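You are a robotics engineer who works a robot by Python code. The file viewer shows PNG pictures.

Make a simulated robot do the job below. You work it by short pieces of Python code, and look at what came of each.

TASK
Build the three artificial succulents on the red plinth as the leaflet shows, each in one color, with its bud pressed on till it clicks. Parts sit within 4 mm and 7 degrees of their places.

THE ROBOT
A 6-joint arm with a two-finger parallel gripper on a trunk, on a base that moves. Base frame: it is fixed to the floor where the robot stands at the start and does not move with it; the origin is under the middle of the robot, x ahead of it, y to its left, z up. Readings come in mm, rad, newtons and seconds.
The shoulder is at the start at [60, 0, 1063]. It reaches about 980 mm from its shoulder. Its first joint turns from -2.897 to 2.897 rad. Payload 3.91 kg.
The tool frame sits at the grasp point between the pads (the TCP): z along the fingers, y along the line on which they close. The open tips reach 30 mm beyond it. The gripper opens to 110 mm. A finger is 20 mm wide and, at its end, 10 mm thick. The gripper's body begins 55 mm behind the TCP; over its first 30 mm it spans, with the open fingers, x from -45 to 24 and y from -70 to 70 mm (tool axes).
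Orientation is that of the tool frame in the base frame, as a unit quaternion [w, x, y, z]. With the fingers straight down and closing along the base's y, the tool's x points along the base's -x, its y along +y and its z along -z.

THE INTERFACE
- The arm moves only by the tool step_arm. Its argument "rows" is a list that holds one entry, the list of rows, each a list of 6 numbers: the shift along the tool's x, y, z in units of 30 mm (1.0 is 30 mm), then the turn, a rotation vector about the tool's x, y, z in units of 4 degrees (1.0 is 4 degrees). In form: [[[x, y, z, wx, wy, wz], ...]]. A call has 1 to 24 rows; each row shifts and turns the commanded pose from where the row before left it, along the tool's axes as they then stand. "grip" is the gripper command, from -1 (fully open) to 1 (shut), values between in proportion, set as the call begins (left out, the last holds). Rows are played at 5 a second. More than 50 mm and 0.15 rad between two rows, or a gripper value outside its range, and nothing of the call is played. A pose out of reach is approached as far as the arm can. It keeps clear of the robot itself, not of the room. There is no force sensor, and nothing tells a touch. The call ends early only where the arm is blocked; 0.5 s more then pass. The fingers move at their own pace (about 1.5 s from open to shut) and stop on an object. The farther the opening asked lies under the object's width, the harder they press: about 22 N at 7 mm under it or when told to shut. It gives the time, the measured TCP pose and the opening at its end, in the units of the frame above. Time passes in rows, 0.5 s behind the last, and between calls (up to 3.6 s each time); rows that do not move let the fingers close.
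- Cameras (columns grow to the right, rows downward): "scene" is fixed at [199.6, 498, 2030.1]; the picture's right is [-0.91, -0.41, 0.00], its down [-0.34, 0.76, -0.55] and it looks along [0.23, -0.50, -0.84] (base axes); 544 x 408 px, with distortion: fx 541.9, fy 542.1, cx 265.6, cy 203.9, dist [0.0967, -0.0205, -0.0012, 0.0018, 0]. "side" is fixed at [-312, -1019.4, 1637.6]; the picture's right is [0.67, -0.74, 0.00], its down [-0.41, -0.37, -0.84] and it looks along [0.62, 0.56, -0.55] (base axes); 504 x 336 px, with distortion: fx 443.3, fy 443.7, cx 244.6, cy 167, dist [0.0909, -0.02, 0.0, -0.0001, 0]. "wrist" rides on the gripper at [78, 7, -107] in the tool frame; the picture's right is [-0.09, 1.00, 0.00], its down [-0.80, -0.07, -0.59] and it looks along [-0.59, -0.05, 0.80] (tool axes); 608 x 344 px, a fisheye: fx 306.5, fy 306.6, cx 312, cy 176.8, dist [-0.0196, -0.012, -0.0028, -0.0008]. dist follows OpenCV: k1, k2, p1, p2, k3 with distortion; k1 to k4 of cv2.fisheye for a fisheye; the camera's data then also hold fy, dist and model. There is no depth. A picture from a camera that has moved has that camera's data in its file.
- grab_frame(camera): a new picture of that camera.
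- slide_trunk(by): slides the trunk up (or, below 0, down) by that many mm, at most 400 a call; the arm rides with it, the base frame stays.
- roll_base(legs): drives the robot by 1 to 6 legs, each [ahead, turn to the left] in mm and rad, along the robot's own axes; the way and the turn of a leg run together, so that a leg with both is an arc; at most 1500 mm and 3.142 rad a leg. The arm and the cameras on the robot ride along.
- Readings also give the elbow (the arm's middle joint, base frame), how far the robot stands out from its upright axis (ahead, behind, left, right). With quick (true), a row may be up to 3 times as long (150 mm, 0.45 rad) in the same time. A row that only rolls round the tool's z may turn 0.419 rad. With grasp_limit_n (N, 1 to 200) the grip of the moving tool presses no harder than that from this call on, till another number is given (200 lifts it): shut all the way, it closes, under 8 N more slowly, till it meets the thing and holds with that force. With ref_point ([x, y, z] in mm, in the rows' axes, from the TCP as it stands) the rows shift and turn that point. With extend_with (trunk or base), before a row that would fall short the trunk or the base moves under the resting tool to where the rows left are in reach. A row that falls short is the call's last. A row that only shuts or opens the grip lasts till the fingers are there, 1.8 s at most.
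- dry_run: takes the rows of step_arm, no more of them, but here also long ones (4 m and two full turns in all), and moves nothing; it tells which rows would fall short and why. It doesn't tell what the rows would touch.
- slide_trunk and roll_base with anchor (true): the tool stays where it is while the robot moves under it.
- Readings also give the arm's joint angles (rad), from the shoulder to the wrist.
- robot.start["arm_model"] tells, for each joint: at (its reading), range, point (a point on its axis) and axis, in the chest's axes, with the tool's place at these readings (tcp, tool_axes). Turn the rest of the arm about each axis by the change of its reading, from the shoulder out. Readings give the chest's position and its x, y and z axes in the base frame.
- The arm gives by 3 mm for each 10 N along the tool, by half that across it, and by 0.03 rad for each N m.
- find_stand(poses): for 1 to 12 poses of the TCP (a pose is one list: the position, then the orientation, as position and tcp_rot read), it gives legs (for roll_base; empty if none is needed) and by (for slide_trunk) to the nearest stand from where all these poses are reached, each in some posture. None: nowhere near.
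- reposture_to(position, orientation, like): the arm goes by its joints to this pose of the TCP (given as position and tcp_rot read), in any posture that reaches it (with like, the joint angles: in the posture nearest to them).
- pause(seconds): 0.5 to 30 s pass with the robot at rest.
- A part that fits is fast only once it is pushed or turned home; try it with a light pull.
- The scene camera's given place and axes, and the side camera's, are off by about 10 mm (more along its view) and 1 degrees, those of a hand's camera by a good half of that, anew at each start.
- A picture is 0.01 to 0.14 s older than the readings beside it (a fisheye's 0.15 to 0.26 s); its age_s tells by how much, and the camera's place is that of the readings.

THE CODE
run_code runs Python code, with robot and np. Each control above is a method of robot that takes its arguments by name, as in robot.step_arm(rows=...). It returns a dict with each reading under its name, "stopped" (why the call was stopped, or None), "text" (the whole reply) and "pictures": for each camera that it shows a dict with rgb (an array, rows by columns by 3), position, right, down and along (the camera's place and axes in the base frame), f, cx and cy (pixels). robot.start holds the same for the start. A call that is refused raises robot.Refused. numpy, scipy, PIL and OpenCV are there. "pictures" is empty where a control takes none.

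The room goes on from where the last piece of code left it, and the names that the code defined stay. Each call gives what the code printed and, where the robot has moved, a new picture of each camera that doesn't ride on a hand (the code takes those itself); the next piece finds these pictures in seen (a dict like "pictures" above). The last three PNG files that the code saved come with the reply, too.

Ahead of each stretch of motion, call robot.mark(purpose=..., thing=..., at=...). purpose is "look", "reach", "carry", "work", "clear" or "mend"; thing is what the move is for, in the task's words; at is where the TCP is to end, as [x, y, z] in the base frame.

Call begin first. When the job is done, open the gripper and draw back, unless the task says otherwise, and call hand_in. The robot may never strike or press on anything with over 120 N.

Request:
begin()

```text
The code runs in /workdir/runs/start0.
time: 0.0
position: [168.0, -425.7, 1077.5]
tcp_rot: [-0.001, 0.0, 1.0, 0.0]
width: 109.7
joint angles: [1.323, 0.175, 0.0, 1.963, 0.0, 1.004, -1.323]
elbow: [85.8, -103.1, 1449.1]
trunk travel left (down, up): [-488.0, 122.0]
robot x, y, heading: [-4.3, -2.1, -0.004]
stands out: [260.0, 260.0, 263.0, 496.0]
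chest position: [-0.5, -0.7, 1062.1]
chest axes: [[1.0, 0.0001, 0.0], [-0.0001, 1.0, 0.0], [0.0, 0.0, 1.0]]
at 0 s; pictures: scene, side
```

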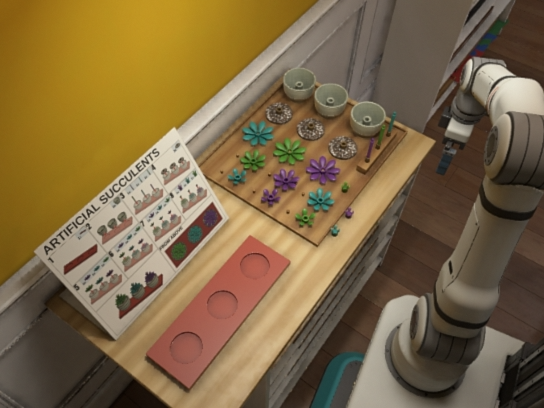

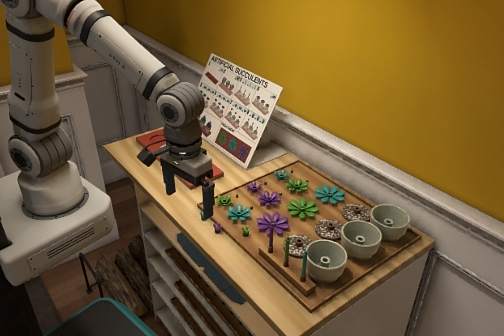

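```python
from PIL import Image
import cv2, json
print(robot.start.keys())
for k,v in robot.start.items():
    if k not in('pictures','text'): print(k,v)
P=robot.start['pictures']
for k,v in P.items():
    print(k,{a:b for a,b in v.items() if a!='rgb'})
def save(rgb,name,box=None,s=1):
    im=Image.fromarray(np.asarray(rgb).astype(np.uint8))
    if box: im=im.crop(box)
    im=im.resize((int(im.width*s),int(im.height*s)),Image.LANCZOS)
    im.save(name)
save(P['scene']['rgb'],'leaf.png',(25,115,245,345),5)
save(P['scene']['rgb'],'tray.png',(190,55,440,260),5)
w=robot.grab_frame(camera='wrist')
print(w['text'])
print({a:b for a,b in w['pictures']['wrist'].items() if a!='rgb'})
save(w['pictures']['wrist']['rgb'],'w.png',None,2)
```

```text
dict_keys(['stopped', 'text', 'time', 'position', 'tcp_rot', 'width', 'joint angles', 'elbow', 'trunk travel left (down, up)', 'robot x, y, heading', 'stands out', 'chest position', 'chest axes', 'pictures', 'arm_model'])
stopped None
time 0.0
position [168.0, -425.7, 1077.5]
tcp_rot [-0.001, 0.0, 1.0, 0.0]
width 109.7
joint angles [1.323, 0.175, 0.0, 1.963, 0.0, 1.004, -1.323]
elbow [85.8, -103.1, 1449.1]
trunk travel left (down, up) [-488.0, 122.0]
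robot x, y, heading [-4.3, -2.1, -0.004]
stands out [260.0, 260.0, 263.0, 496.0]
chest position [-0.5, -0.7, 1062.1]
chest axes [[1.0, 0.0001, 0.0], [-0.0001, 1.0, 0.0], [0.0, 0.0, 1.0]]
arm_model {'at': [1.32226, 0.17471, 0.0, 1.96315, 0.0, 1.00374, -1.32209], 'range': [[-2.86234, 2.86234], [-1.46608, 2.05949], [0.0, 0.0], [0.03491, 2.56563], [-2.86234, 2.86234], [-2.00713, 2.00713], [-3.00197, 3.00197]], 'point': [[60.0, 0.0, -159.8], [60.0, 0.0, 0.2], [65.1, -20.2, 118.3], [86.3, -103.4, 387.5], [115.8, -219.9, 355.8], [168.1, -425.6, 220.7], [168.1, -425.6, 150.7]], 'axis': [[0.0, 0.0, -1.0], [0.9693, 0.246, 0.0], [0.0, 0.0, 0.0], [0.9693, 0.246, 0.0], [0.2075, -0.8176, -0.5371], [0.9693, 0.2461, -0.0001], [0.0, -0.0001, -1.0]], 'slides': [False, False, False, False, False, False, False], 'tcp': [168.0, -425.6, 15.7], 'tool_axes': [[-1.0, 0.0, 0.0], [0.0, 1.0, -0.0001], [0.0, -0.0001, -1.0]]}
scene {'position': array([ 199.6,  498. , 2030.1]), 'right': array([-0.9114, -0.4115,  0.    ]), 'down': array([-0.3439,  0.7617, -0.5492]), 'along': array([ 0.226 , -0.5005, -0.8357]), 'f': 541.9, 'cx': 265.6, 'cy': 203.9, 'fy': 542.1, 'dist': array([ 0.0967, -0.0205, -0.0012,  0.0018,  0.    ]), 'model': 'radial', 'age_s': 0.042}
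wrist {'position': array([  89.8, -418.9, 1185.2]), 'right': array([8.740e-02, 9.961e-01, 8.000e-04]), 'down': array([ 0.8009, -0.0708,  0.5946]), 'along': array([ 0.5924, -0.0513, -0.804 ]), 'f': 306.5, 'cx': 312.0, 'cy': 176.8, 'fy': 306.6, 'dist': array([-0.0196, -0.012 , -0.0028, -0.0008]), 'model': 'fisheye', 'age_s': 0.24}
side {'position': array([ -312. , -1019.4,  1637.6]), 'right': array([ 0.6728, -0.7399,  0.    ]), 'down': array([-0.4065, -0.3696, -0.8355]), 'along': array([ 0.6182,  0.5621, -0.5494]), 'f': 443.3, 'cx': 244.6, 'cy': 167.0, 'fy': 443.7, 'dist': array([ 0.0909, -0.02  ,  0.    , -0.0001,  0.    ]), 'model': 'radial', 'age_s': 0.05}
taken
{'position': array([  89.8, -418.9, 1185.2]), 'right': array([8.740e-02, 9.961e-01, 8.000e-04]), 'down': array([ 0.8009, -0.0708,  0.5946]), 'along': array([ 0.5924, -0.0513, -0.804 ]), 'f': 306.5, 'cx': 312.0, 'cy': 176.8, 'fy': 306.6, 'dist': array([-0.0196, -0.012 , -0.0028, -0.0008]), 'model': 'fisheye', 'age_s': 0.24}
at 0 s; pictures: leaf.png, tray.png, w.png
```

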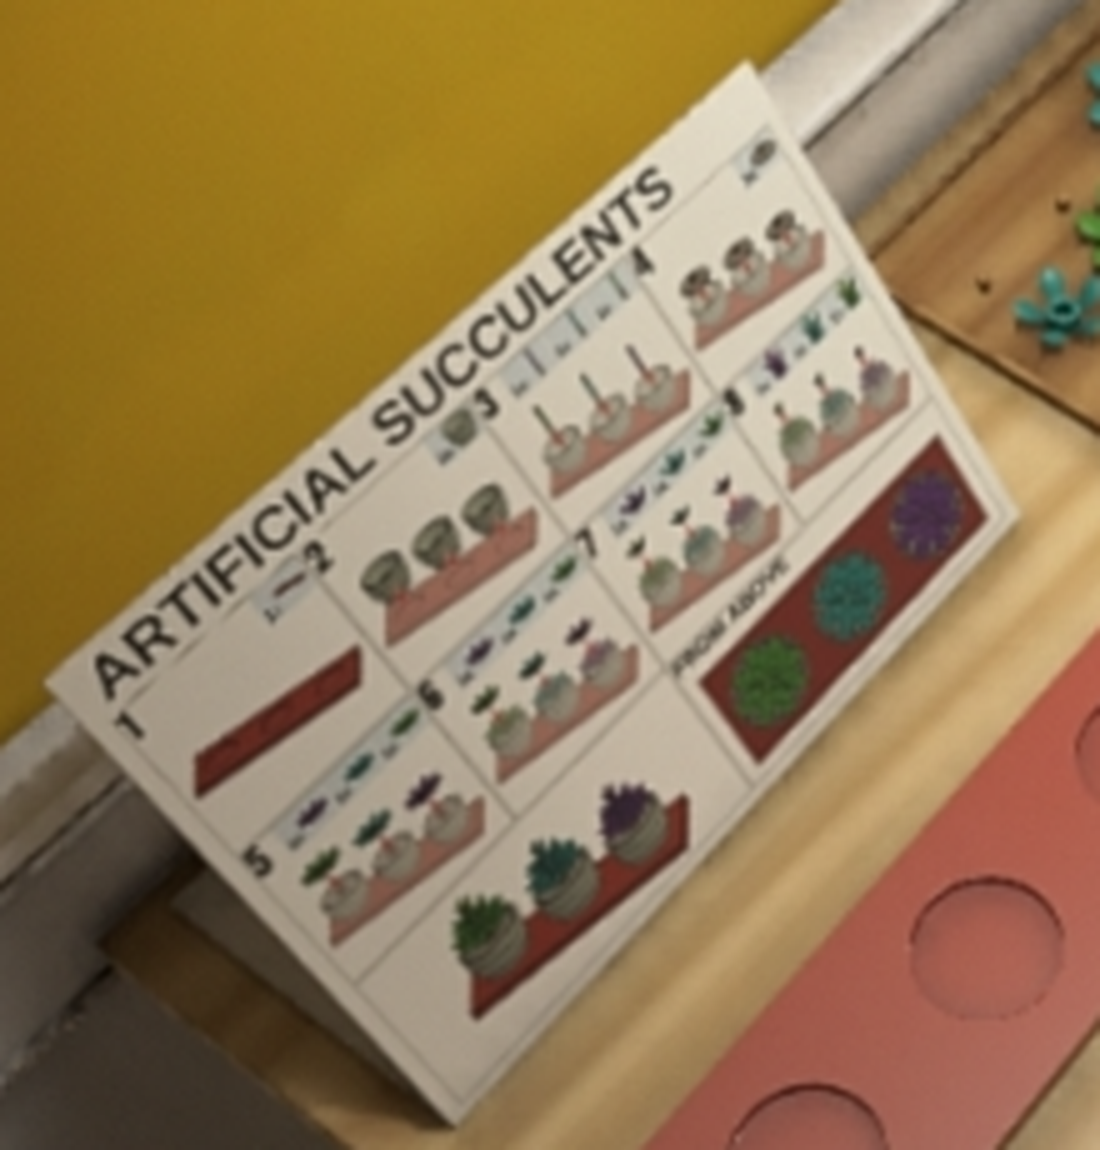

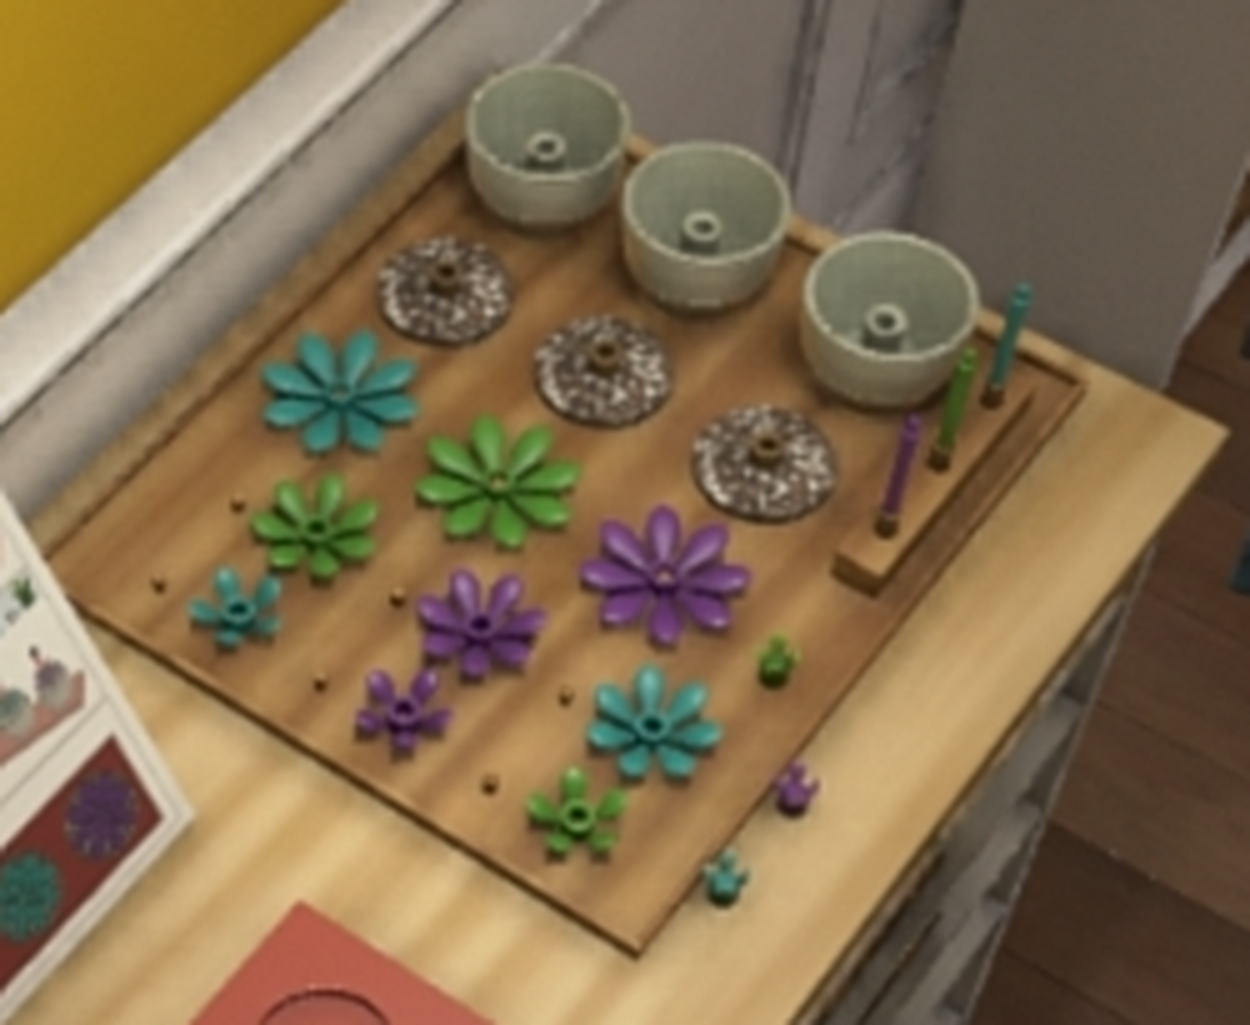

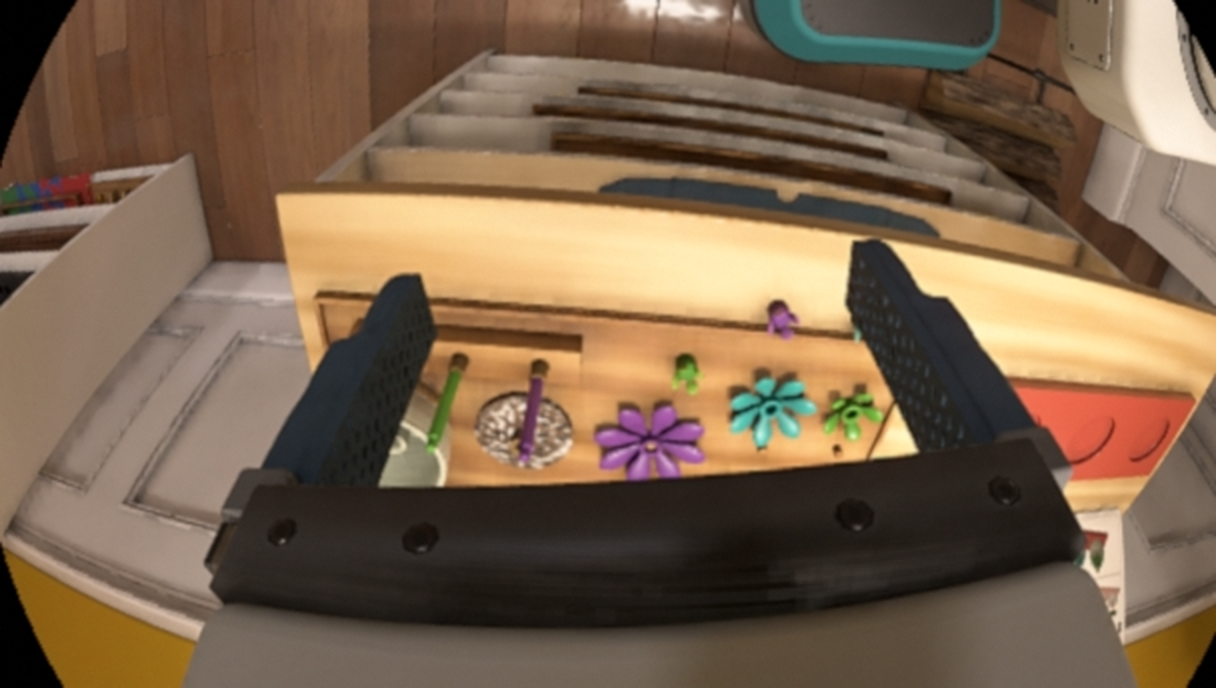

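```python
def K(c): return np.array([[c['f'],0,c['cx']],[0,c['fy'],c['cy']],[0,0,1.]])
def Rc(c): 
    R=np.array([c['right'],c['down'],c['along']],float)
    u,s,vt=np.linalg.svd(R); return u@vt
def proj(c,X):
    X=np.atleast_2d(np.array(X,float))
    Y=(X-c['position'])@Rc(c).T
    d=np.array(c['dist'],float)
    if c['model']=='fisheye':
        r=np.hypot(Y[:,0],Y[:,1]); th=np.arctan2(r,Y[:,2])
        td=th*(1+d[0]*th**2+d[1]*th**4+d[2]*th**6+d[3]*th**8)
        s=td/np.maximum(r,1e-9)
        return np.c_[c['f']*Y[:,0]*s+c['cx'],c['fy']*Y[:,1]*s+c['cy']]
    x=Y[:,0]/Y[:,2];y=Y[:,1]/Y[:,2];r2=x*x+y*y
    k=1+d[0]*r2+d[1]*r2**2+d[4]*r2**3
    xd=x*k+2*d[2]*x*y+d[3]*(r2+2*x*x); yd=y*k+d[2]*(r2+2*y*y)+2*d[3]*x*y
    return np.c_[c['f']*xd+c['cx'],c['fy']*yd+c['cy']]
def ray(c,uv):
    uv=np.atleast_2d(np.array(uv,float)); d=np.array(c['dist'],float)
    if c['model']=='fisheye':
        x=(uv[:,0]-c['cx'])/c['f'];y=(uv[:,1]-c['cy'])/c['fy'];td=np.hypot(x,y);th=td.copy()
        for i in range(30):
            f=th*(1+d[0]*th**2+d[1]*th**4+d[2]*th**6+d[3]*th**8)-td
            df=1+3*d[0]*th**2+5*d[1]*th**4+7*d[2]*th**6+9*d[3]*th**8
            th=th-f/df
        s=np.sin(th)/np.maximum(td,1e-9)
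        v=np.c_[x*s,y*s,np.cos(th)]
    else:
        p=cv2.undistortPoints(uv.reshape(-1,1,2),K(c),d).reshape(-1,2)
        v=np.c_[p,np.ones(len(p))]; v/=np.linalg.norm(v,axis=1)[:,None]
    return v@Rc(c)
def onz(c,uv,z):
    v=ray(c,uv); t=(z-c['position'][2])/v[:,2]
    return c['position']+v*t[:,None]
def tri(obs):
    A=np.zeros((3,3));b=np.zeros(3)
    for c,uv in obs:
        v=ray(c,uv)[0];M=np.eye(3)-np.outer(v,v);A+=M;b+=M@c['position']
    X=np.linalg.solve(A,b)
    return X,[np.round(proj(c,X)[0]-np.array(uv),1) for c,uv in obs]
S0=P['scene'];D0=P['side'];W0=w['pictures']['wrist']
def rect(c,pts,size,name):
    src=np.float32(pts);dst=np.float32([[0,0],[size[0],0],[size[0],size[1]],[0,size[1]]])
    H=cv2.getPerspectiveTransform(src,dst)
    im=cv2.warpPerspective(c['rgb'].astype(np.uint8),H,size,flags=cv2.INTER_LANCZOS4)
    Image.fromarray(im).save(name)
rect(S0,[(34,251),(174.5,127),(228.5,218),(115.5,340)],(1400,1000),'l1.png')
save(D0['rgb'],'side1.png',(180,140,450,330),5)
save(D0['rgb'],'side2.png',(100,40,310,200),6)
```

```text
at 0 s; pictures: l1.png, side1.png, side2.png
```

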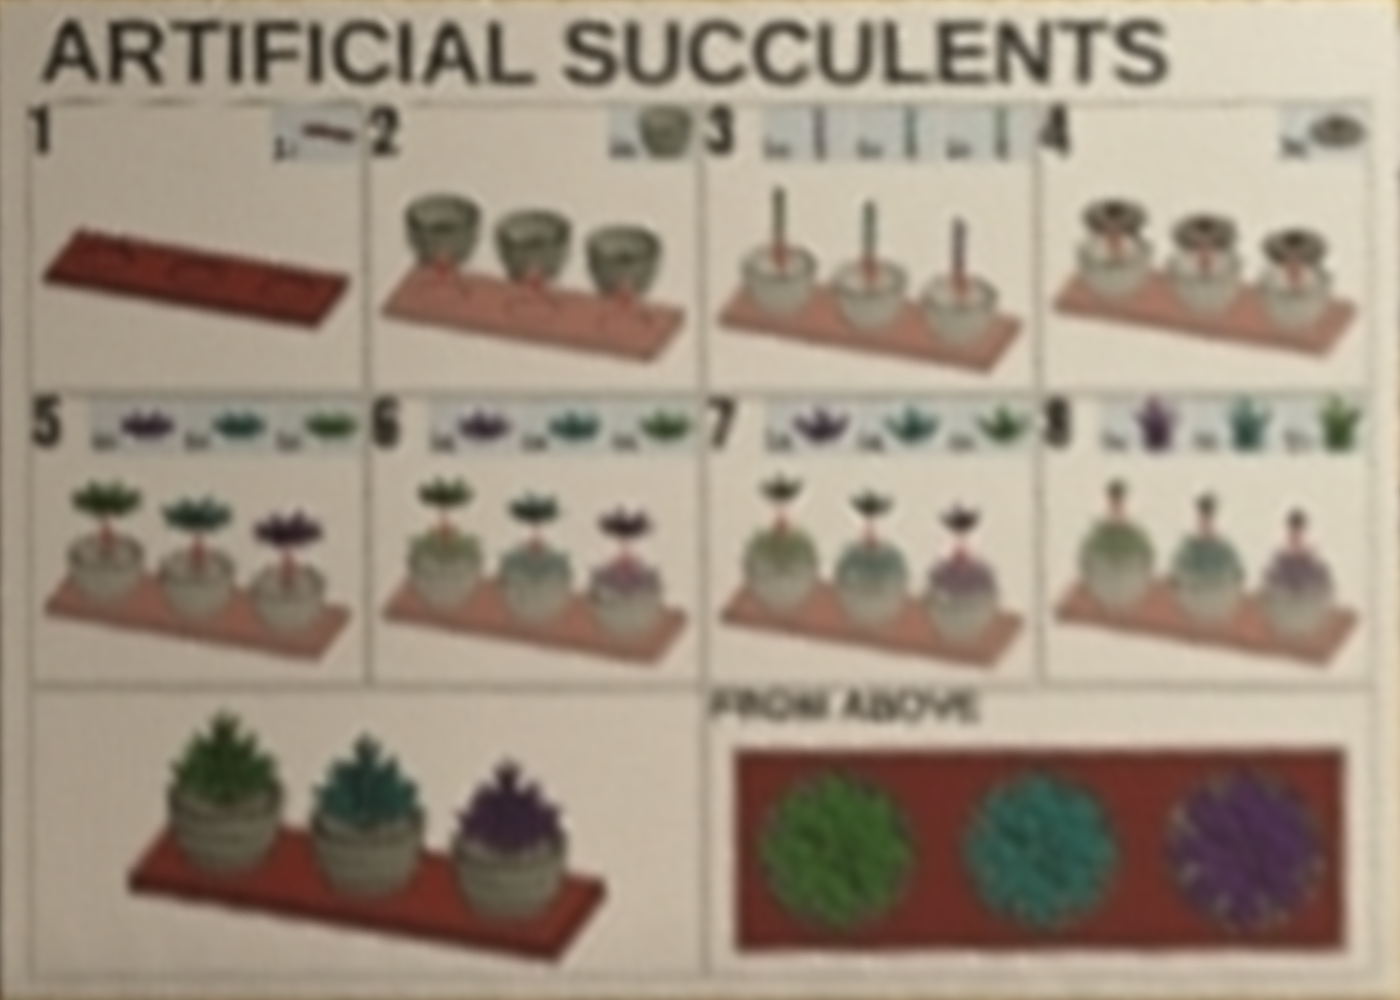

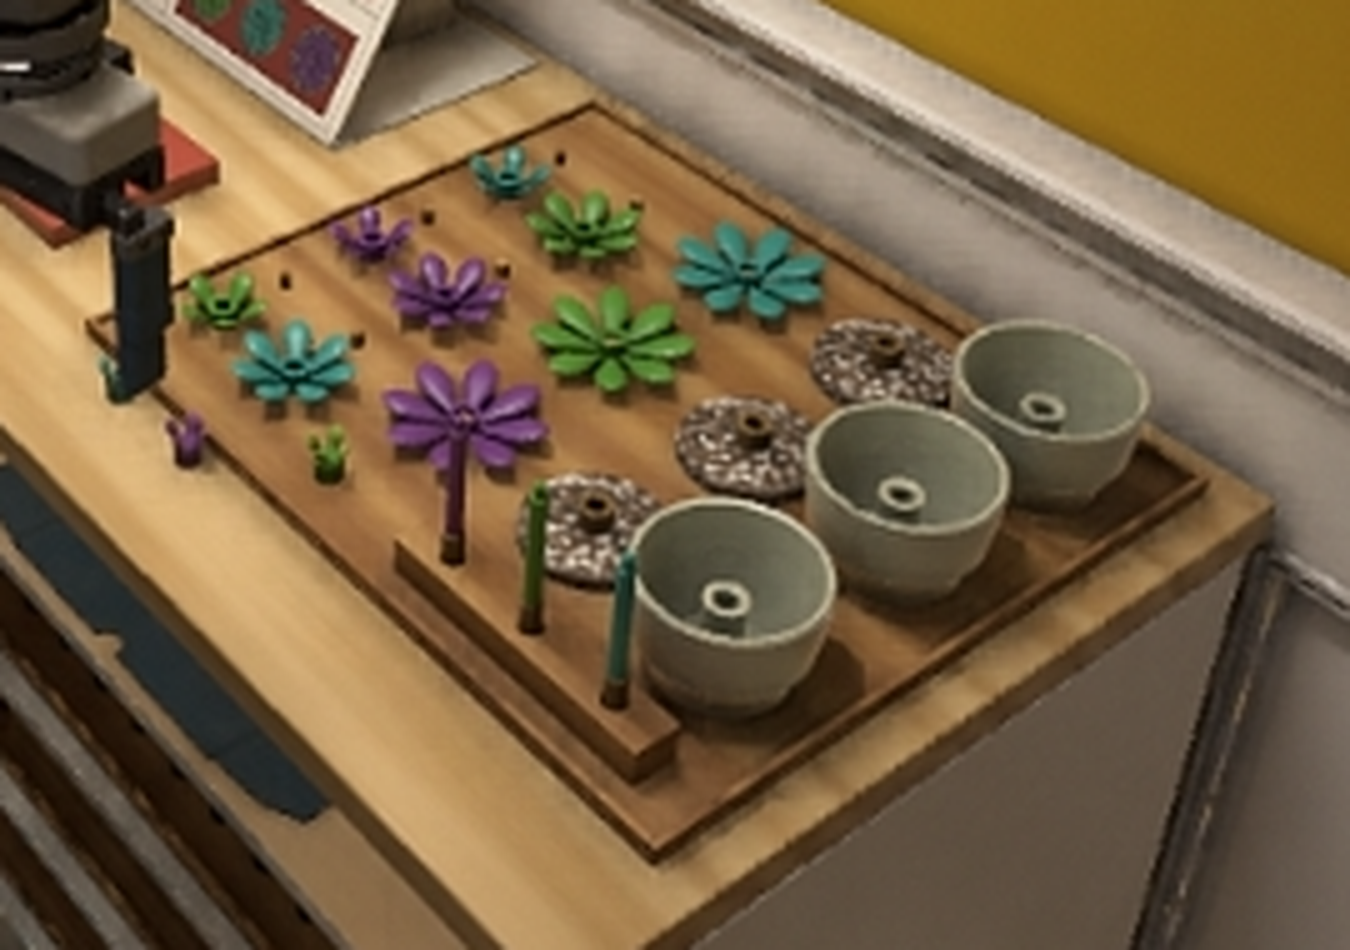

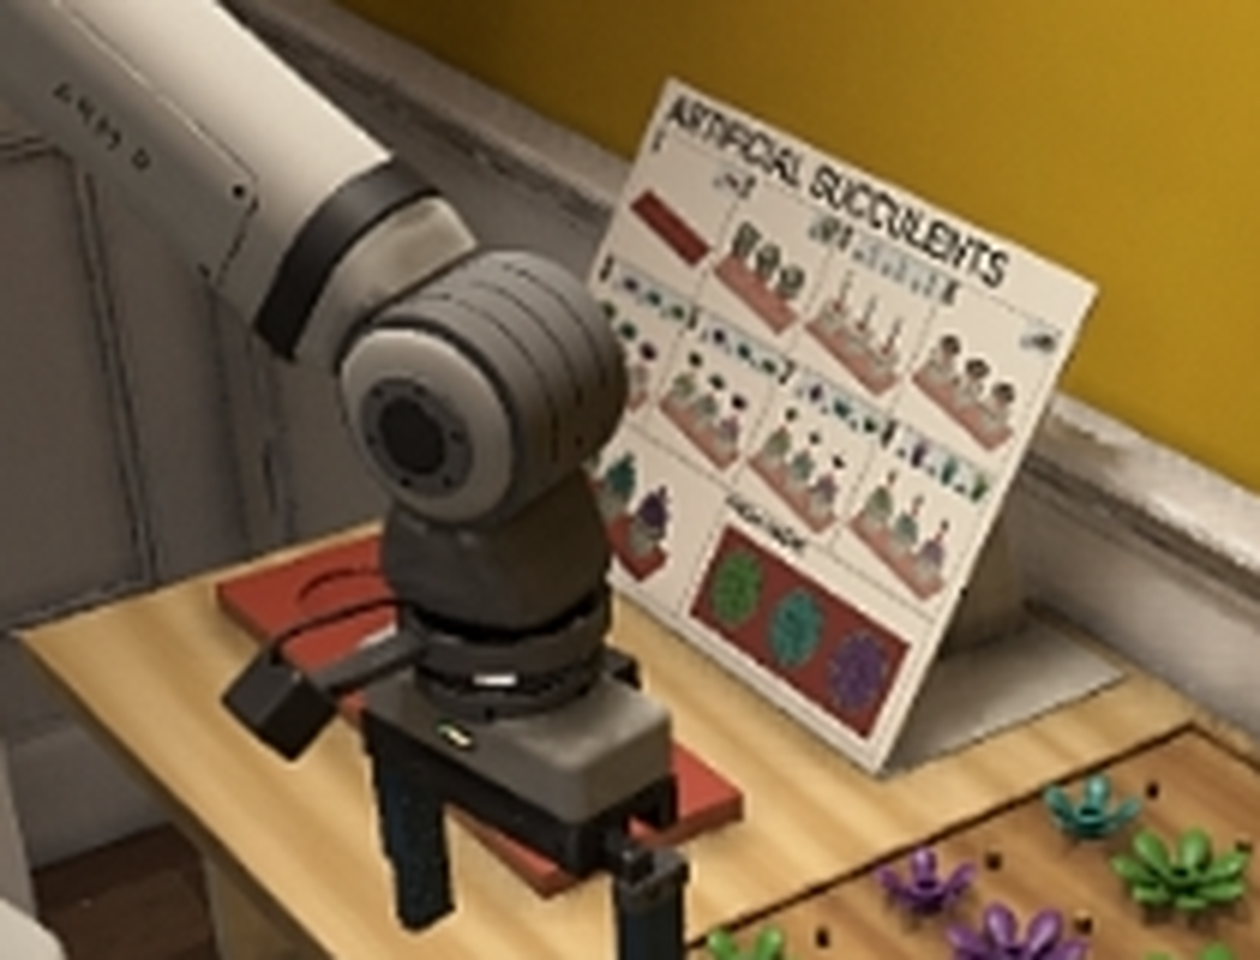

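```python
sc=lambda x,y:(190+x/5-.5,55+y/5-.5)
sd=lambda x,y:(180+x/5-.5,140+y/5-.5)
wr=lambda x,y:(x/2-.5,y/2-.5)
F={
'potA':(sc(545,148),sd(1042,408),None),'potB':(sc(701,228),sd(901,493),None),'potC':(sc(885,321),sd(725,598),wr(397,441)),
'dA':(sc(446,273),sd(886,345),None),'dB':(sc(603,353),sd(756,425),None),'dC':(sc(767,445),sd(596,506),None),
'Lt':(sc(340,391),sd(750,270),None),'Lg':(sc(498,482),sd(612,342),None),'Lp':(sc(665,577),sd(465,415),wr(650,446)),
'Mg':(sc(317,527),sd(588,227),None),'Mp':(sc(481,623),sd(447,293),None),'Mt':(sc(652,724),sd(295,365),wr(770,409)),
'St':(sc(239,608),sd(511,178),None),'Sp':(sc(404,712),sd(373,238),None),'Sg':(sc(578,815),sd(224,303),wr(851,413)),
'Bg':(sc(775,662),sd(329,455),wr(686,372)),'Bp':(sc(794,790),sd(187,440),wr(781,318)),
'stp':(sc(912,420),sd(458,430),wr(526,457)),'stg':(sc(967,355),sd(538,487),wr(434,444)),'stt':(sc(1022,290),sd(628,558),None),
'sbp':(sc(886,530),sd(452,558),wr(540,366)),'sbg':(sc(940,463),sd(531,628),wr(460,360)),'sbt':(sc(993,400),sd(615,704),None),
'p1':(sc(238,504),sd(637,207),None),'p2':(sc(158,583),sd(560,158),None),'p3':(sc(398,598),sd(503,270),None),'p4':(sc(320,684),sd(428,216),None),'p5':(sc(565,696),sd(358,340),wr(762,446)),'p6':(sc(489,784),sd(286,281),wr(837,450)),
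'tray1':(sc(637,955),sd(88,322),None),'tray2':(sc(1085,380),sd(655,858),wr(316,294)),
}
for k,(a,b,c) in F.items():
    X,r=tri([(S0,a),(D0,b)])
    s=f"{k:6s} {np.round(X,1)} {r}"
    if c is not None:
        X,r=tri([(S0,a),(D0,b),(W0,c)]); s+=f"  | {np.round(X,1)} {r}"
    print(s)
save(S0['rgb'],'pl.png',(130,220,310,400),6)
```

```text
potA   [ 625.4 -672.6  839.9] [array([-2.4, -5.3]), array([-5.2,  4. ])]
potB   [ 515.6 -650.2  838.3] [array([-2.8, -5.4]), array([-5.7,  4.2])]
potC   [ 391.9 -624.3  837.1] [array([-3.3, -5.4]), array([-6.2,  4.3])]  | [ 394.1 -625.   845.7] [array([-3.4, -7.8]), array([-5.1,  1.4]), array([ 2. , -7.9])]
dA     [ 646.6 -570.8  817.1] [array([-2.4, -4.7]), array([-4.4,  3.3])]
dB     [ 537.7 -552.5  814.6] [array([-2.7, -4.9]), array([-4.8,  3.5])]
dC     [ 425.4 -525.2  814.2] [array([-3.1, -4.8]), array([-5.2,  3.5])]
Lt     [ 669.  -466.1  807. ] [array([-2.3, -4.4]), array([-3.8,  2.9])]
Lg     [ 557.7 -442.7  804. ] [array([-2.6, -4.3]), array([-4. ,  2.9])]
Lp     [ 446.5 -419.   803.4] [array([-3.2, -4.7]), array([-4.7,  3.1])]  | [ 448.9 -422.7  810.3] [array([-3.3, -7.4]), array([-3.1,  1.4]), array([ 3.7, -7.2])]
Mg     [ 637.5 -366.1  808.7] [array([-2.5, -4.3]), array([-3.6,  2.6])]
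Mp     [ 525.7 -342.4  807.6] [array([-2.7, -4.2]), array([-3.8,  2.6])]
Mt     [ 414.7 -318.6  805.9] [array([-3. , -4.1]), array([-4. ,  2.5])]  | [ 418.1 -322.3  810.6] [array([-3.5, -6.5]), array([-2.3,  1.2]), array([ 3.5, -6.8])]
St     [ 651.6 -295.   807.9] [array([-2.2, -3.7]), array([-3. ,  2.2])]
Sp     [ 540.4 -270.1  806.4] [array([-2.7, -4. ]), array([-3.5,  2.3])]
Sg     [ 429.  -246.8  806.7] [array([-3., -4.]), array([-3.7,  2.3])]  | [ 432.4 -250.   810.6] [array([-3.6, -6.1]), array([-2.2,  1.2]), array([ 2.9, -6. ])]
Bg     [ 368.9 -385.8  805.7] [array([-3.2, -4.3]), array([-4.6,  2.8])]  | [ 372.3 -390.   810.7] [array([-3.7, -6.9]), array([-2.6,  1.5]), array([ 4.3, -7.7])]
Bp     [ 330.9 -313.1  799.9] [array([-3.2, -3.9]), array([-4.2,  2.4])]  | [ 335.  -316.8  802.9] [array([-4.1, -6.1]), array([-2.3,  1.5]), array([ 3.8, -7.1])]
stp    [ 343.  -496.2  904.3] [array([-3.1, -4.5]), array([-4.9,  3.2])]  | [ 345.8 -498.2  913.5] [array([-3.2, -7.6]), array([-3.5,  0.2]), array([  3.6, -11.6])]
stg    [ 331.9 -552.2  906.7] [array([-3.4, -5.1]), array([-5.9,  3.9])]  | [ 333.5 -554.6  914.9] [array([-3.1, -8. ]), array([-4.5,  1.5]), array([ 4.1, -9.4])]
stt    [ 320.1 -611.5  906.7] [array([-3.6, -5.6]), array([-6.7,  4.5])]
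sbp    [ 343.3 -493.   814.4] [array([-3.5, -4.8]), array([-5.5,  3.5])]  | [ 346.5 -497.   821.8] [array([-3.7, -7.8]), array([-3.4,  1.5]), array([ 4.6, -9.1])]
sbg    [ 331.4 -553.   814. ] [array([-3.5, -5. ]), array([-5.9,  3.8])]  | [ 334.5 -556.4  822.4] [array([-3.7, -8. ]), array([-4. ,  1.4]), array([ 4.3, -9.5])]
sbt    [ 319.  -612.4  813.2] [array([-3.6, -5.2]), array([-6.5,  4.3])]
p1     [ 689.  -368.9  799.1] [array([-2.3, -4. ]), array([-3.3,  2.5])]
p2     [ 703.7 -297.1  799.2] [array([-2. , -3.5]), array([-2.7,  2.1])]
p3     [ 577.6 -345.7  798.1] [array([-2.5, -4.1]), array([-3.6,  2.5])]
p4     [ 592.2 -273.1  797.9] [array([-2.5, -3.9]), array([-3.2,  2.2])]
p5     [ 466.5 -322.7  796.2] [array([-2.8, -4. ]), array([-3.8,  2.4])]  | [ 469.4 -325.6  801.9] [array([-3.2, -6.3]), array([-2.4,  0.9]), array([ 2.7, -6.4])]
p6     [ 481.1 -250.9  796.8] [array([-2.6, -3.7]), array([-3.3,  2.1])]  | [ 484.2 -253.7  802.1] [array([-3.2, -5.9]), array([-2. ,  0.7]), array([ 2.4, -6. ])]
tray1  [ 371.3 -186.6  794.5] [array([-3.2, -4. ]), array([-3.8,  2.1])]
tray2  [ 275.5 -668.7  790.6] [array([-3.5, -4.9]), array([-6.6,  4.3])]  | [ 278.3 -671.6  799.2] [array([-3.5, -7.8]), array([-4.6,  1.8]), array([ 4. , -8.5])]
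at 0 s; pictures: pl.png
```

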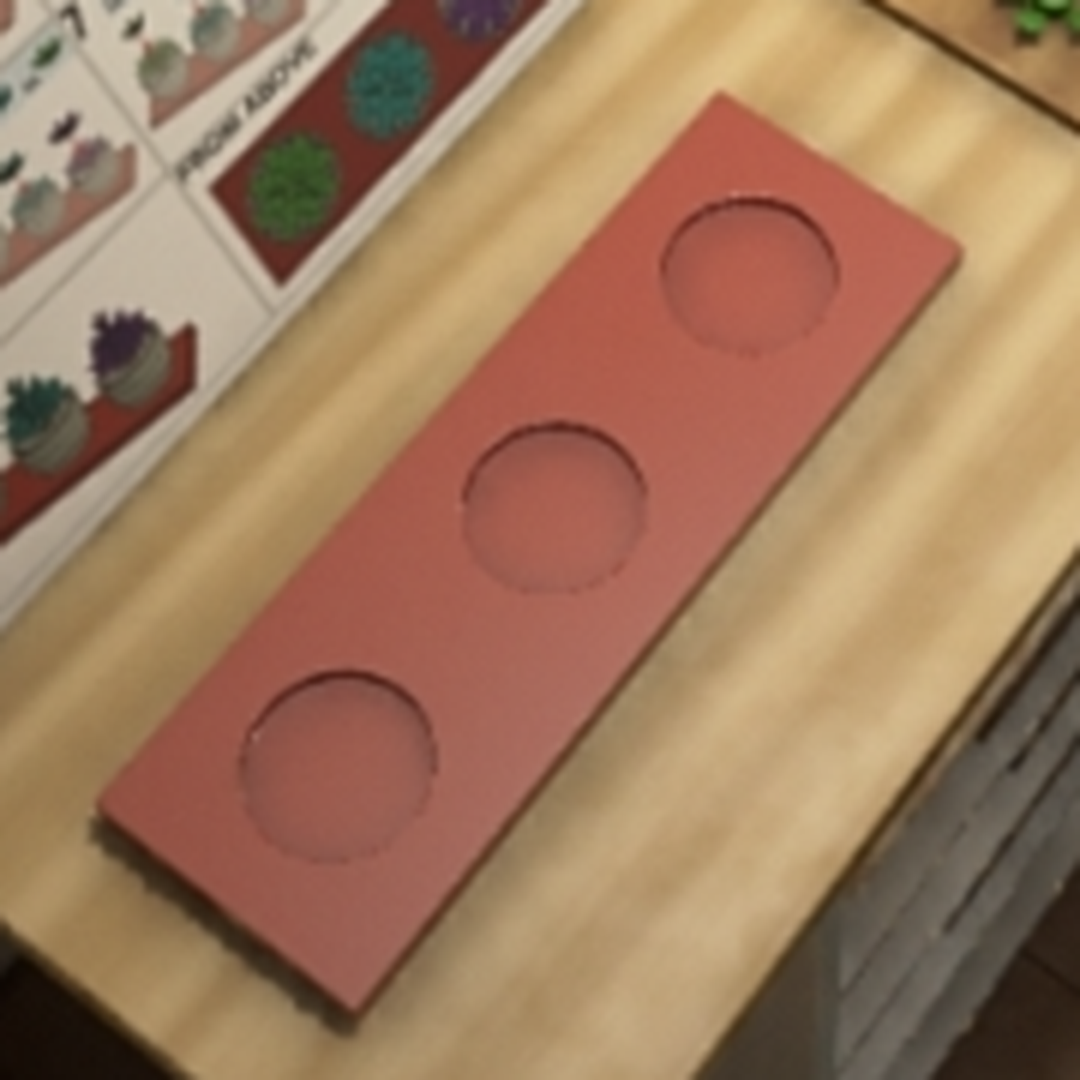

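```python
from scipy.spatial.transform import Rotation as Rot
from scipy.optimize import least_squares
def adj(c,p):
    c2=dict(c); R=Rc(c)@Rot.from_rotvec(p[3:6]).as_matrix().T
    c2['position']=np.array(c['position'])+p[:3]; c2['right'],c2['down'],c2['along']=R; return c2
pl=lambda x,y:(130+x/6-.5,220+y/6-.5)
s2=lambda x,y:(100+x/6-.5,40+y/6-.5)
lf=lambda x,y:(25+x/5-.5,115+y/5-.5)
F.update({'plA':(pl(720,91),s2(742,795),None),'plB':(pl(962,246),s2(546,868),None),'plC':(pl(355,1010),s2(217,585),wr(1191,395)),
 'lfTL':(lf(45,681),s2(669,77),None),'lfTR':(lf(748,62),s2(1099,290),None),'lfBR':(lf(1018,515),s2(878,774),None),'tabR':(sc(1228,430),None,wr(278,194))})
names=[k for k in F]
cams=[S0,D0,W0]
X0=np.array([tri([(c,u) for c,u in zip(cams,F[k]) if u is not None])[0] for k in names])
def res(p):
    cs=[adj(c,p[6*i:6*i+6]) for i,c in enumerate(cams)]
    X=p[18:].reshape(-1,3); r=[]
    for k,x in zip(names,X):
        for c,u in zip(cs,F[k]):
            if u is not None: r+=list((proj(c,x)[0]-u)/0.4)
    for i,(sp,sr) in enumerate([(8,.012),(8,.012),(4,.007)]):
        r+=list(p[6*i:6*i+3]/sp)+list(p[6*i+3:6*i+6]/sr)
    ix=lambda n:X[names.index(n)]
    for g in (['p1','p2','p3','p4','p5','p6'],['potA','potB','potC'],['dA','dB','dC'],['plA','plB','plC'],['lfTL','lfTR'],['Mg','Mp','Mt'],['St','Sp','Sg']):
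        z=np.array([ix(n)[2] for n in g]); r+=list((z-z.mean())/0.7)
    for a,b in(('stp','sbp'),('stg','sbg'),('stt','sbt')): r+=list((ix(a)-ix(b))[:2]/1.5)
    return np.array(r)
o=least_squares(res,np.r_[np.zeros(18),X0.ravel()],loss='soft_l1',x_scale='jac')
print(np.round(o.x[:18].reshape(3,6),4)); print(np.sqrt(np.mean(o.fun**2)))
XX=dict(zip(names,o.x[18:].reshape(-1,3)))
for k,v in XX.items(): print(k,np.round(v,1))
S1=adj(S0,o.x[:6]);D1=adj(D0,o.x[6:12])
zp=XX['plA'][2]
for u in(pl(750,276),pl(555,507),pl(338,766)): print('seat',onz(S1,u,zp).round(1))
print('seat dia',np.linalg.norm(onz(S1,pl(461,507),zp)-onz(S1,pl(648,507),zp)))
zt=XX['tabR'][2]
print('front edge',onz(S1,[pl(1080,545),pl(690,1080)],zt).round(1),'left corner',onz(D1,s2(10,634),zt).round(1))
for a,b in(((803,305),(979,305)),((622,205),(791,205)),((467,125),(630,125))):
    for z in (850,860,870):
        e=onz(S1,[sc(*a),sc(*b)],z); print(z,e.mean(0).round(1),np.linalg.norm(e[0]-e[1]).round(1))
```

```text
[[-8.8690e-01 -4.7080e-01 -1.4020e-01 -1.7600e-02 -4.0000e-03  2.2200e-02]
 [-2.2540e+00  2.0797e+00  1.8471e+00 -3.0000e-04 -3.1000e-03 -2.6000e-03]
 [ 7.7690e-01 -3.8750e-01 -4.1700e-01  6.9000e-03  9.0000e-04 -1.7000e-03]]
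0.6493066581058473
potA [ 644.3 -678.2  850.1]
potB [ 532.3 -656.8  850. ]
potC [ 406.4 -630.8  849.8]
dA [ 663.4 -576.2  827.5]
dB [ 552.4 -559.   827.2]
dC [ 438.6 -533.1  827.5]
Lt [ 683.9 -471.2  817.9]
Lg [ 570.8 -449.2  816.1]
Lp [ 458.2 -427.9  817.2]
Mg [ 650.2 -371.7  819.7]
Mp [ 537.  -349.7  819.8]
Mt [ 424.8 -327.9  819.6]
St [ 663.2 -300.6  819.3]
Sp [ 550.3 -277.3  819.2]
Sg [ 438.2 -255.7  819.5]
Bg [ 379.6 -395.7  819.7]
Bp [ 340.3 -323.3  814.4]
stp [ 356.1 -502.6  921.6]
stg [ 344.4 -560.9  919.4]
stt [ 333.8 -619.9  920.4]
sbp [ 355.7 -502.7  829.5]
sbg [ 344.5 -562.   829.5]
sbt [ 332.9 -621.   828. ]
p1 [ 702.2 -373.9  810.1]
p2 [ 715.9 -302.1  810.1]
p3 [ 589.3 -352.3  810.1]
p4 [ 602.7 -279.7  810. ]
p5 [ 476.8 -330.3  810.1]
p6 [ 491.  -258.5  810.4]
tray1 [ 379.2 -197.2  808.3]
tray2 [ 288.5 -677.4  805.4]
plA [ 547.4 -144.8  818.4]
plB [ 422.5 -120.9  818.6]
plC [493.3 259.5 818.1]
lfTL [ 849.5  206.5 1065.1]
lfTR [ 771.2 -204.1 1064.5]
lfBR [ 626.8 -174.4  806.4]
tabR [ 203.7 -687.9  794.7]
seat [[496.  -69.7 818.4]]
seat [[520.5  56.7 818.4]]
seat [[544.9 184.7 818.4]]
seat dia 74.62479612925901
front edge [[327.7 -29.5 794.7]
 [376.1 223.8 794.7]] left corner [[394.9 340.7 794.7]]
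850 [ 407.6 -645.8  850. ] 102.9
860 [ 405.8 -636.1  860. ] 102.0
870 [ 404.1 -626.4  870. ] 101.2
850 [ 536.1 -675.8  850. ] 102.2
860 [ 533.3 -665.8  860. ] 101.3
870 [ 530.4 -655.9  870. ] 100.5
850 [ 650.3 -697.8  850. ] 101.1
860 [ 646.5 -687.7  860. ] 100.3
870 [ 642.7 -677.6  870. ] 99.4
at 0 s; pictures: none, as the robot has not moved
```

```python
W1=adj(W0,o.x[12:18])
print('shelf foot',onz(W1,[wr(193,155),wr(213,260)],0).round())
print('table foot',onz(W1,[wr(490,50),wr(930,115)],0).round())
for z in (150,250,350):
    print(z,'base',onz(W1,[wr(757,10),wr(775,45),wr(810,62),wr(900,66),wr(965,68),wr(992,45),wr(1000,5)],z).round()[:,:2].tolist())
    print(z,'base sc',onz(S1,[(313,405),(325,372),(335,357),(348,352),(362,354)],z).round()[:,:2].tolist())
    print(z,'base sd',onz(D1,[(45,332),(100,300),(112,299),(130,312),(158,335)],z).round()[:,:2].tolist())
def Rdown(yaw): # tool straight down; yaw 0: closing along base y, camera on the robot's side
    return Rot.from_euler('z',yaw).as_matrix()@np.diag([-1.,1,-1])
def quat(R):
    q=Rot.from_matrix(R).as_quat(); return [q[3],q[0],q[1],q[2]]
q=quat(Rdown(-0.185))
poses=[list(p)+q for p in ([644,-678,860],[644,-678,980],[545,185,860],[545,185,1050],[333,-620,900],[340,-323,830],[684,-471,830])]
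r=robot.find_stand(poses=poses); print(r['text'])
save(S0['rgb'],'a.png',None,2.5); save(D0['rgb'],'b.png',None,2.5)
```

```text
shelf foot [[  281. -1453.     0.]
 [  563. -1508.     0.]]
table foot [[ 219. -680.    0.]
 [ 395.  211.    0.]]
150 base [[172.0, -201.0], [234.0, -172.0], [265.0, -111.0], [265.0, 62.0], [258.0, 202.0], [205.0, 262.0], [122.0, 277.0]]
150 base sc [[256.0, -2.0], [260.0, -120.0], [248.0, -184.0], [213.0, -220.0], [167.0, -235.0]]
150 base sd [[2.0, 298.0], [223.0, 274.0], [258.0, 242.0], [269.0, 131.0], [277.0, -38.0]]
250 base [[164.0, -222.0], [221.0, -196.0], [248.0, -141.0], [248.0, 15.0], [242.0, 142.0], [194.0, 196.0], [119.0, 210.0]]
250 base sc [[253.0, 24.0], [257.0, -87.0], [245.0, -147.0], [213.0, -182.0], [169.0, -196.0]]
250 base sd [[-19.0, 209.0], [187.0, 188.0], [220.0, 157.0], [230.0, 54.0], [237.0, -104.0]]
350 base [[156.0, -243.0], [207.0, -220.0], [231.0, -170.0], [232.0, -31.0], [226.0, 82.0], [183.0, 130.0], [116.0, 143.0]]
350 base sc [[250.0, 51.0], [254.0, -54.0], [243.0, -111.0], [212.0, -144.0], [171.0, -157.0]]
350 base sd [[-40.0, 121.0], [151.0, 101.0], [181.0, 73.0], [191.0, -23.0], [198.0, -170.0]]
legs: None
by: None
at 0 s; pictures: scene, side, a.png, b.png
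```

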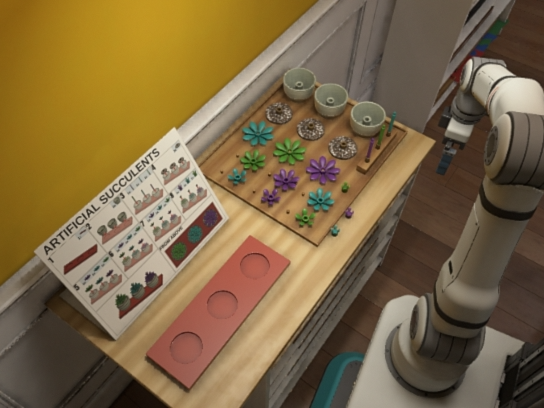

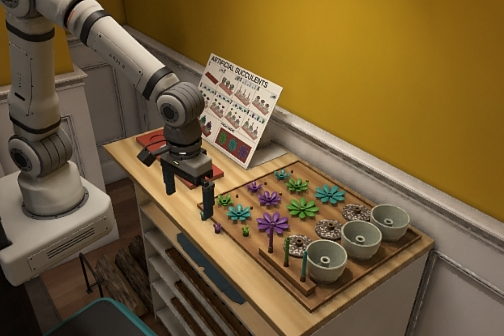

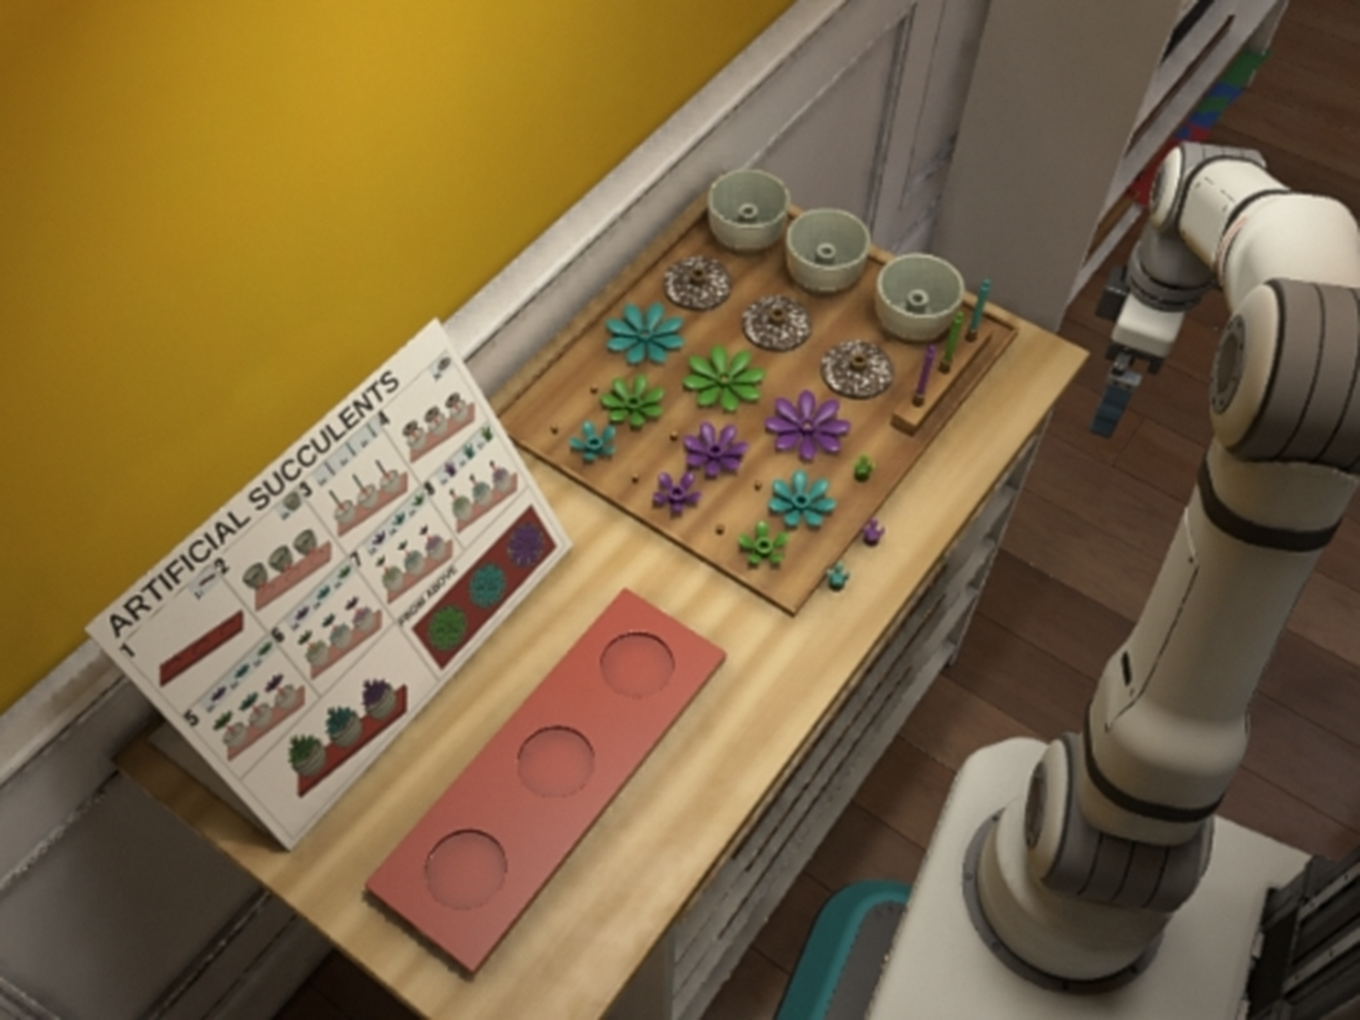

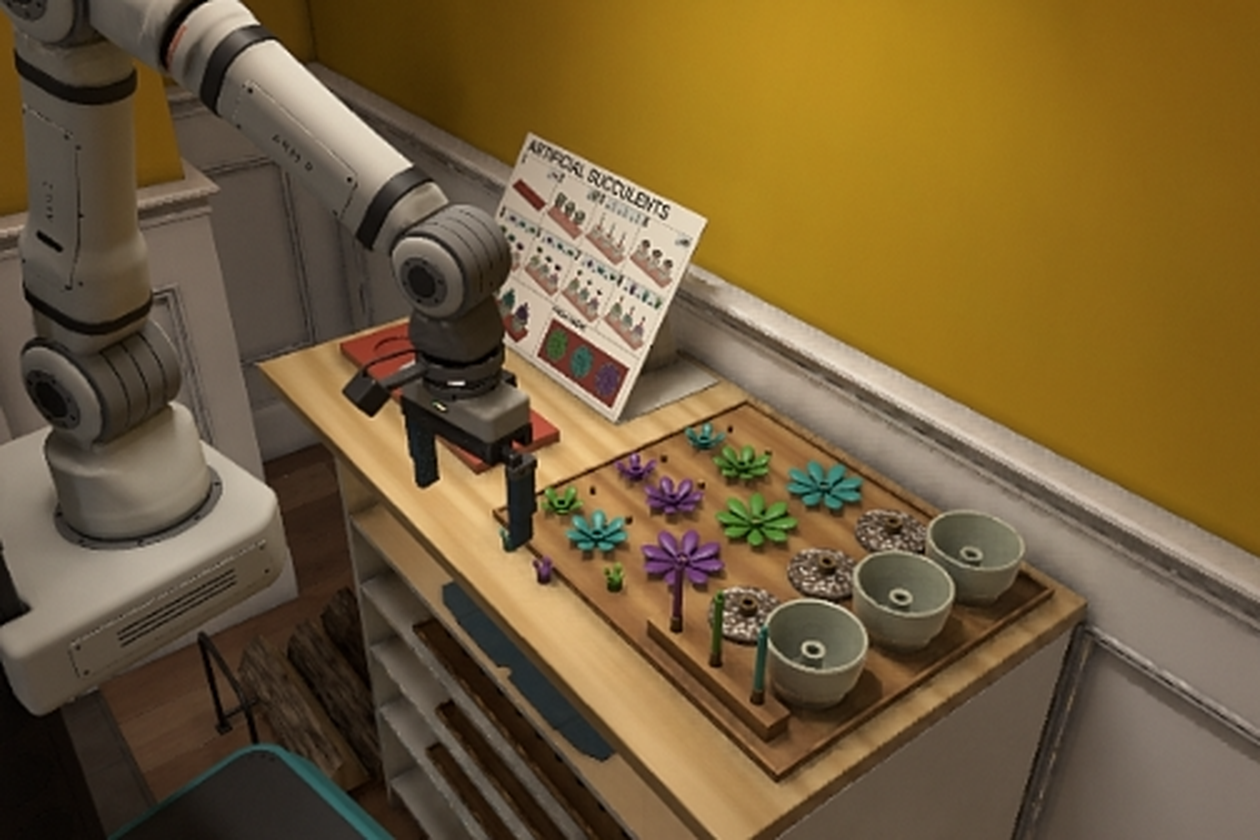

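```python
for ps in ([[644,-678,860]],[[644,-678,860],[496,-70,860]],[[644,-678,860],[520,57,860]],[[644,-678,860],[545,185,860]],[[532,-657,860],[545,185,860]],[[663,-576,850],[545,185,860]],[[545,185,860],[545,185,1000]]):
    r=robot.find_stand(poses=[list(p)+q for p in ps]); print(ps,r['text'].replace('\n',' '))
def rows_between(p0,R0,p1,R1,n):
    rows=[];dr=Rot.from_matrix(R0.T@R1).as_rotvec()/n;R=R0.copy()
    for i in range(n):
        rows.append(list(R.T@((np.array(p1)-p0)/n)/30)+list(np.degrees(dr)/4)); R=R@Rot.from_rotvec(dr).as_matrix()
    return rows
p0=np.array([168,-425.7,1077.5]);R0=Rdown(0)
for rad in (700,730,750,765):
    a=-0.7;p1=np.array([60+rad*np.cos(a),rad*np.sin(a),870])
    r=robot.dry_run(rows=[rows_between(p0,R0,p1,Rdown(-.185),10)]); print(rad,r['text'])
```

```text
[[644, -678, 860]] legs: [[0.0, 1.447], [-604.7, 0.0], [0.0, -1.447]] by: 0.0
[[644, -678, 860], [496, -70, 860]] legs: [[0.0, -1.571], [225.0, 0.0], [0.0, 1.309]] by: 0.0
[[644, -678, 860], [520, 57, 860]] legs: [[0.0, -1.571], [225.0, 0.0], [0.0, 1.309]] by: 0.0
[[644, -678, 860], [545, 185, 860]] legs: [[0.0, -1.571], [225.0, 0.0], [0.0, 1.309]] by: 0.0
[[532, -657, 860], [545, 185, 860]] legs: [[0.0, -1.571], [225.0, 0.0], [0.0, 1.309]] by: 0.0
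[[663, -576, 850], [545, 185, 860]] legs: [[0.0, -1.571], [150.0, 0.0], [0.0, 1.309]] by: 0.0
[[545, 185, 860], [545, 185, 1000]] legs: [] by: 0.0
700 every row is in reach
730 every row is in reach
750 every row is in reach
765 every row is in reach
at 0 s; pictures: scene, side
```

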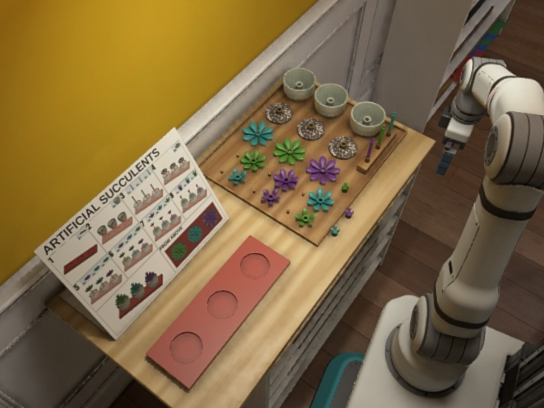

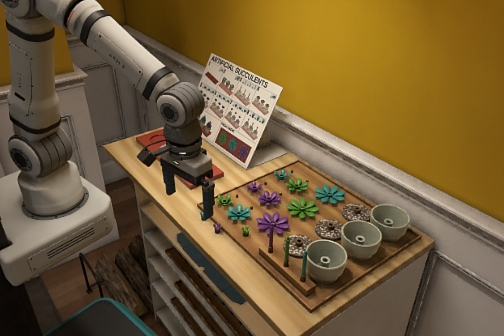

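```python
th=-0.187
nn=np.array([np.cos(th),np.sin(th),0]);tt=np.array([-np.sin(th),np.cos(th),0])
def rel(p,n0,t0): p=np.array(p,float); return np.array([p@nn-n0,p@tt-t0,p[2]])
for n0 in (0,20,40):
    for nm,p in dict(Bp=[340,-323,835],Bt=[352,-262,835],Bph=[340,-323,1000],stt=[333,-620,900],potA=[644,-678,860],potAh=[644,-678,990],s1=[545,185,860],s1h=[545,185,1030]).items():
        p1=rel(p,n0,-295); mid=np.array([450,-200,1050.])
        rows=rows_between(p0,R0,mid,R0,8)+rows_between(mid,R0,p1,R0,12)
        r=robot.dry_run(rows=[rows]); print(n0,nm,p1.round(),round(np.hypot(p1[0]-60,p1[1])),r['text'][:200])
```

```text
0 Bp [394.  41. 835.] 337 every row is in reach
0 Bt [395. 103. 835.] 350 every row is in reach
0 Bph [ 394.   41. 1000.] 337 every row is in reach
0 stt [ 442. -252.  900.] 458 every row is in reach
0 potA [ 759. -251.  860.] 743 every row is in reach
0 potAh [ 759. -251.  990.] 743 every row is in reach
0 s1 [501. 578. 860.] 727 every row is in reach
0 s1h [ 501.  578. 1030.] 727 every row is in reach
20 Bp [374.  41. 835.] 317 every row is in reach
20 Bt [375. 103. 835.] 331 every row is in reach
20 Bph [ 374.   41. 1000.] 317 every row is in reach
20 stt [ 422. -252.  900.] 442 every row is in reach
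20 potA [ 739. -251.  860.] 724 every row is in reach
20 potAh [ 739. -251.  990.] 724 every row is in reach
20 s1 [481. 578. 860.] 715 every row is in reach
20 s1h [ 481.  578. 1030.] 715 every row is in reach
40 Bp [354.  41. 835.] 297 every row is in reach
40 Bt [355. 103. 835.] 312 every row is in reach
40 Bph [ 354.   41. 1000.] 297 every row is in reach
40 stt [ 402. -252.  900.] 425 every row is in reach
40 potA [ 719. -251.  860.] 705 every row is in reach
40 potAh [ 719. -251.  990.] 705 every row is in reach
40 s1 [461. 578. 860.] 704 every row is in reach
40 s1h [ 461.  578. 1030.] 704 every row is in reach
at 0 s; pictures: scene, side
```

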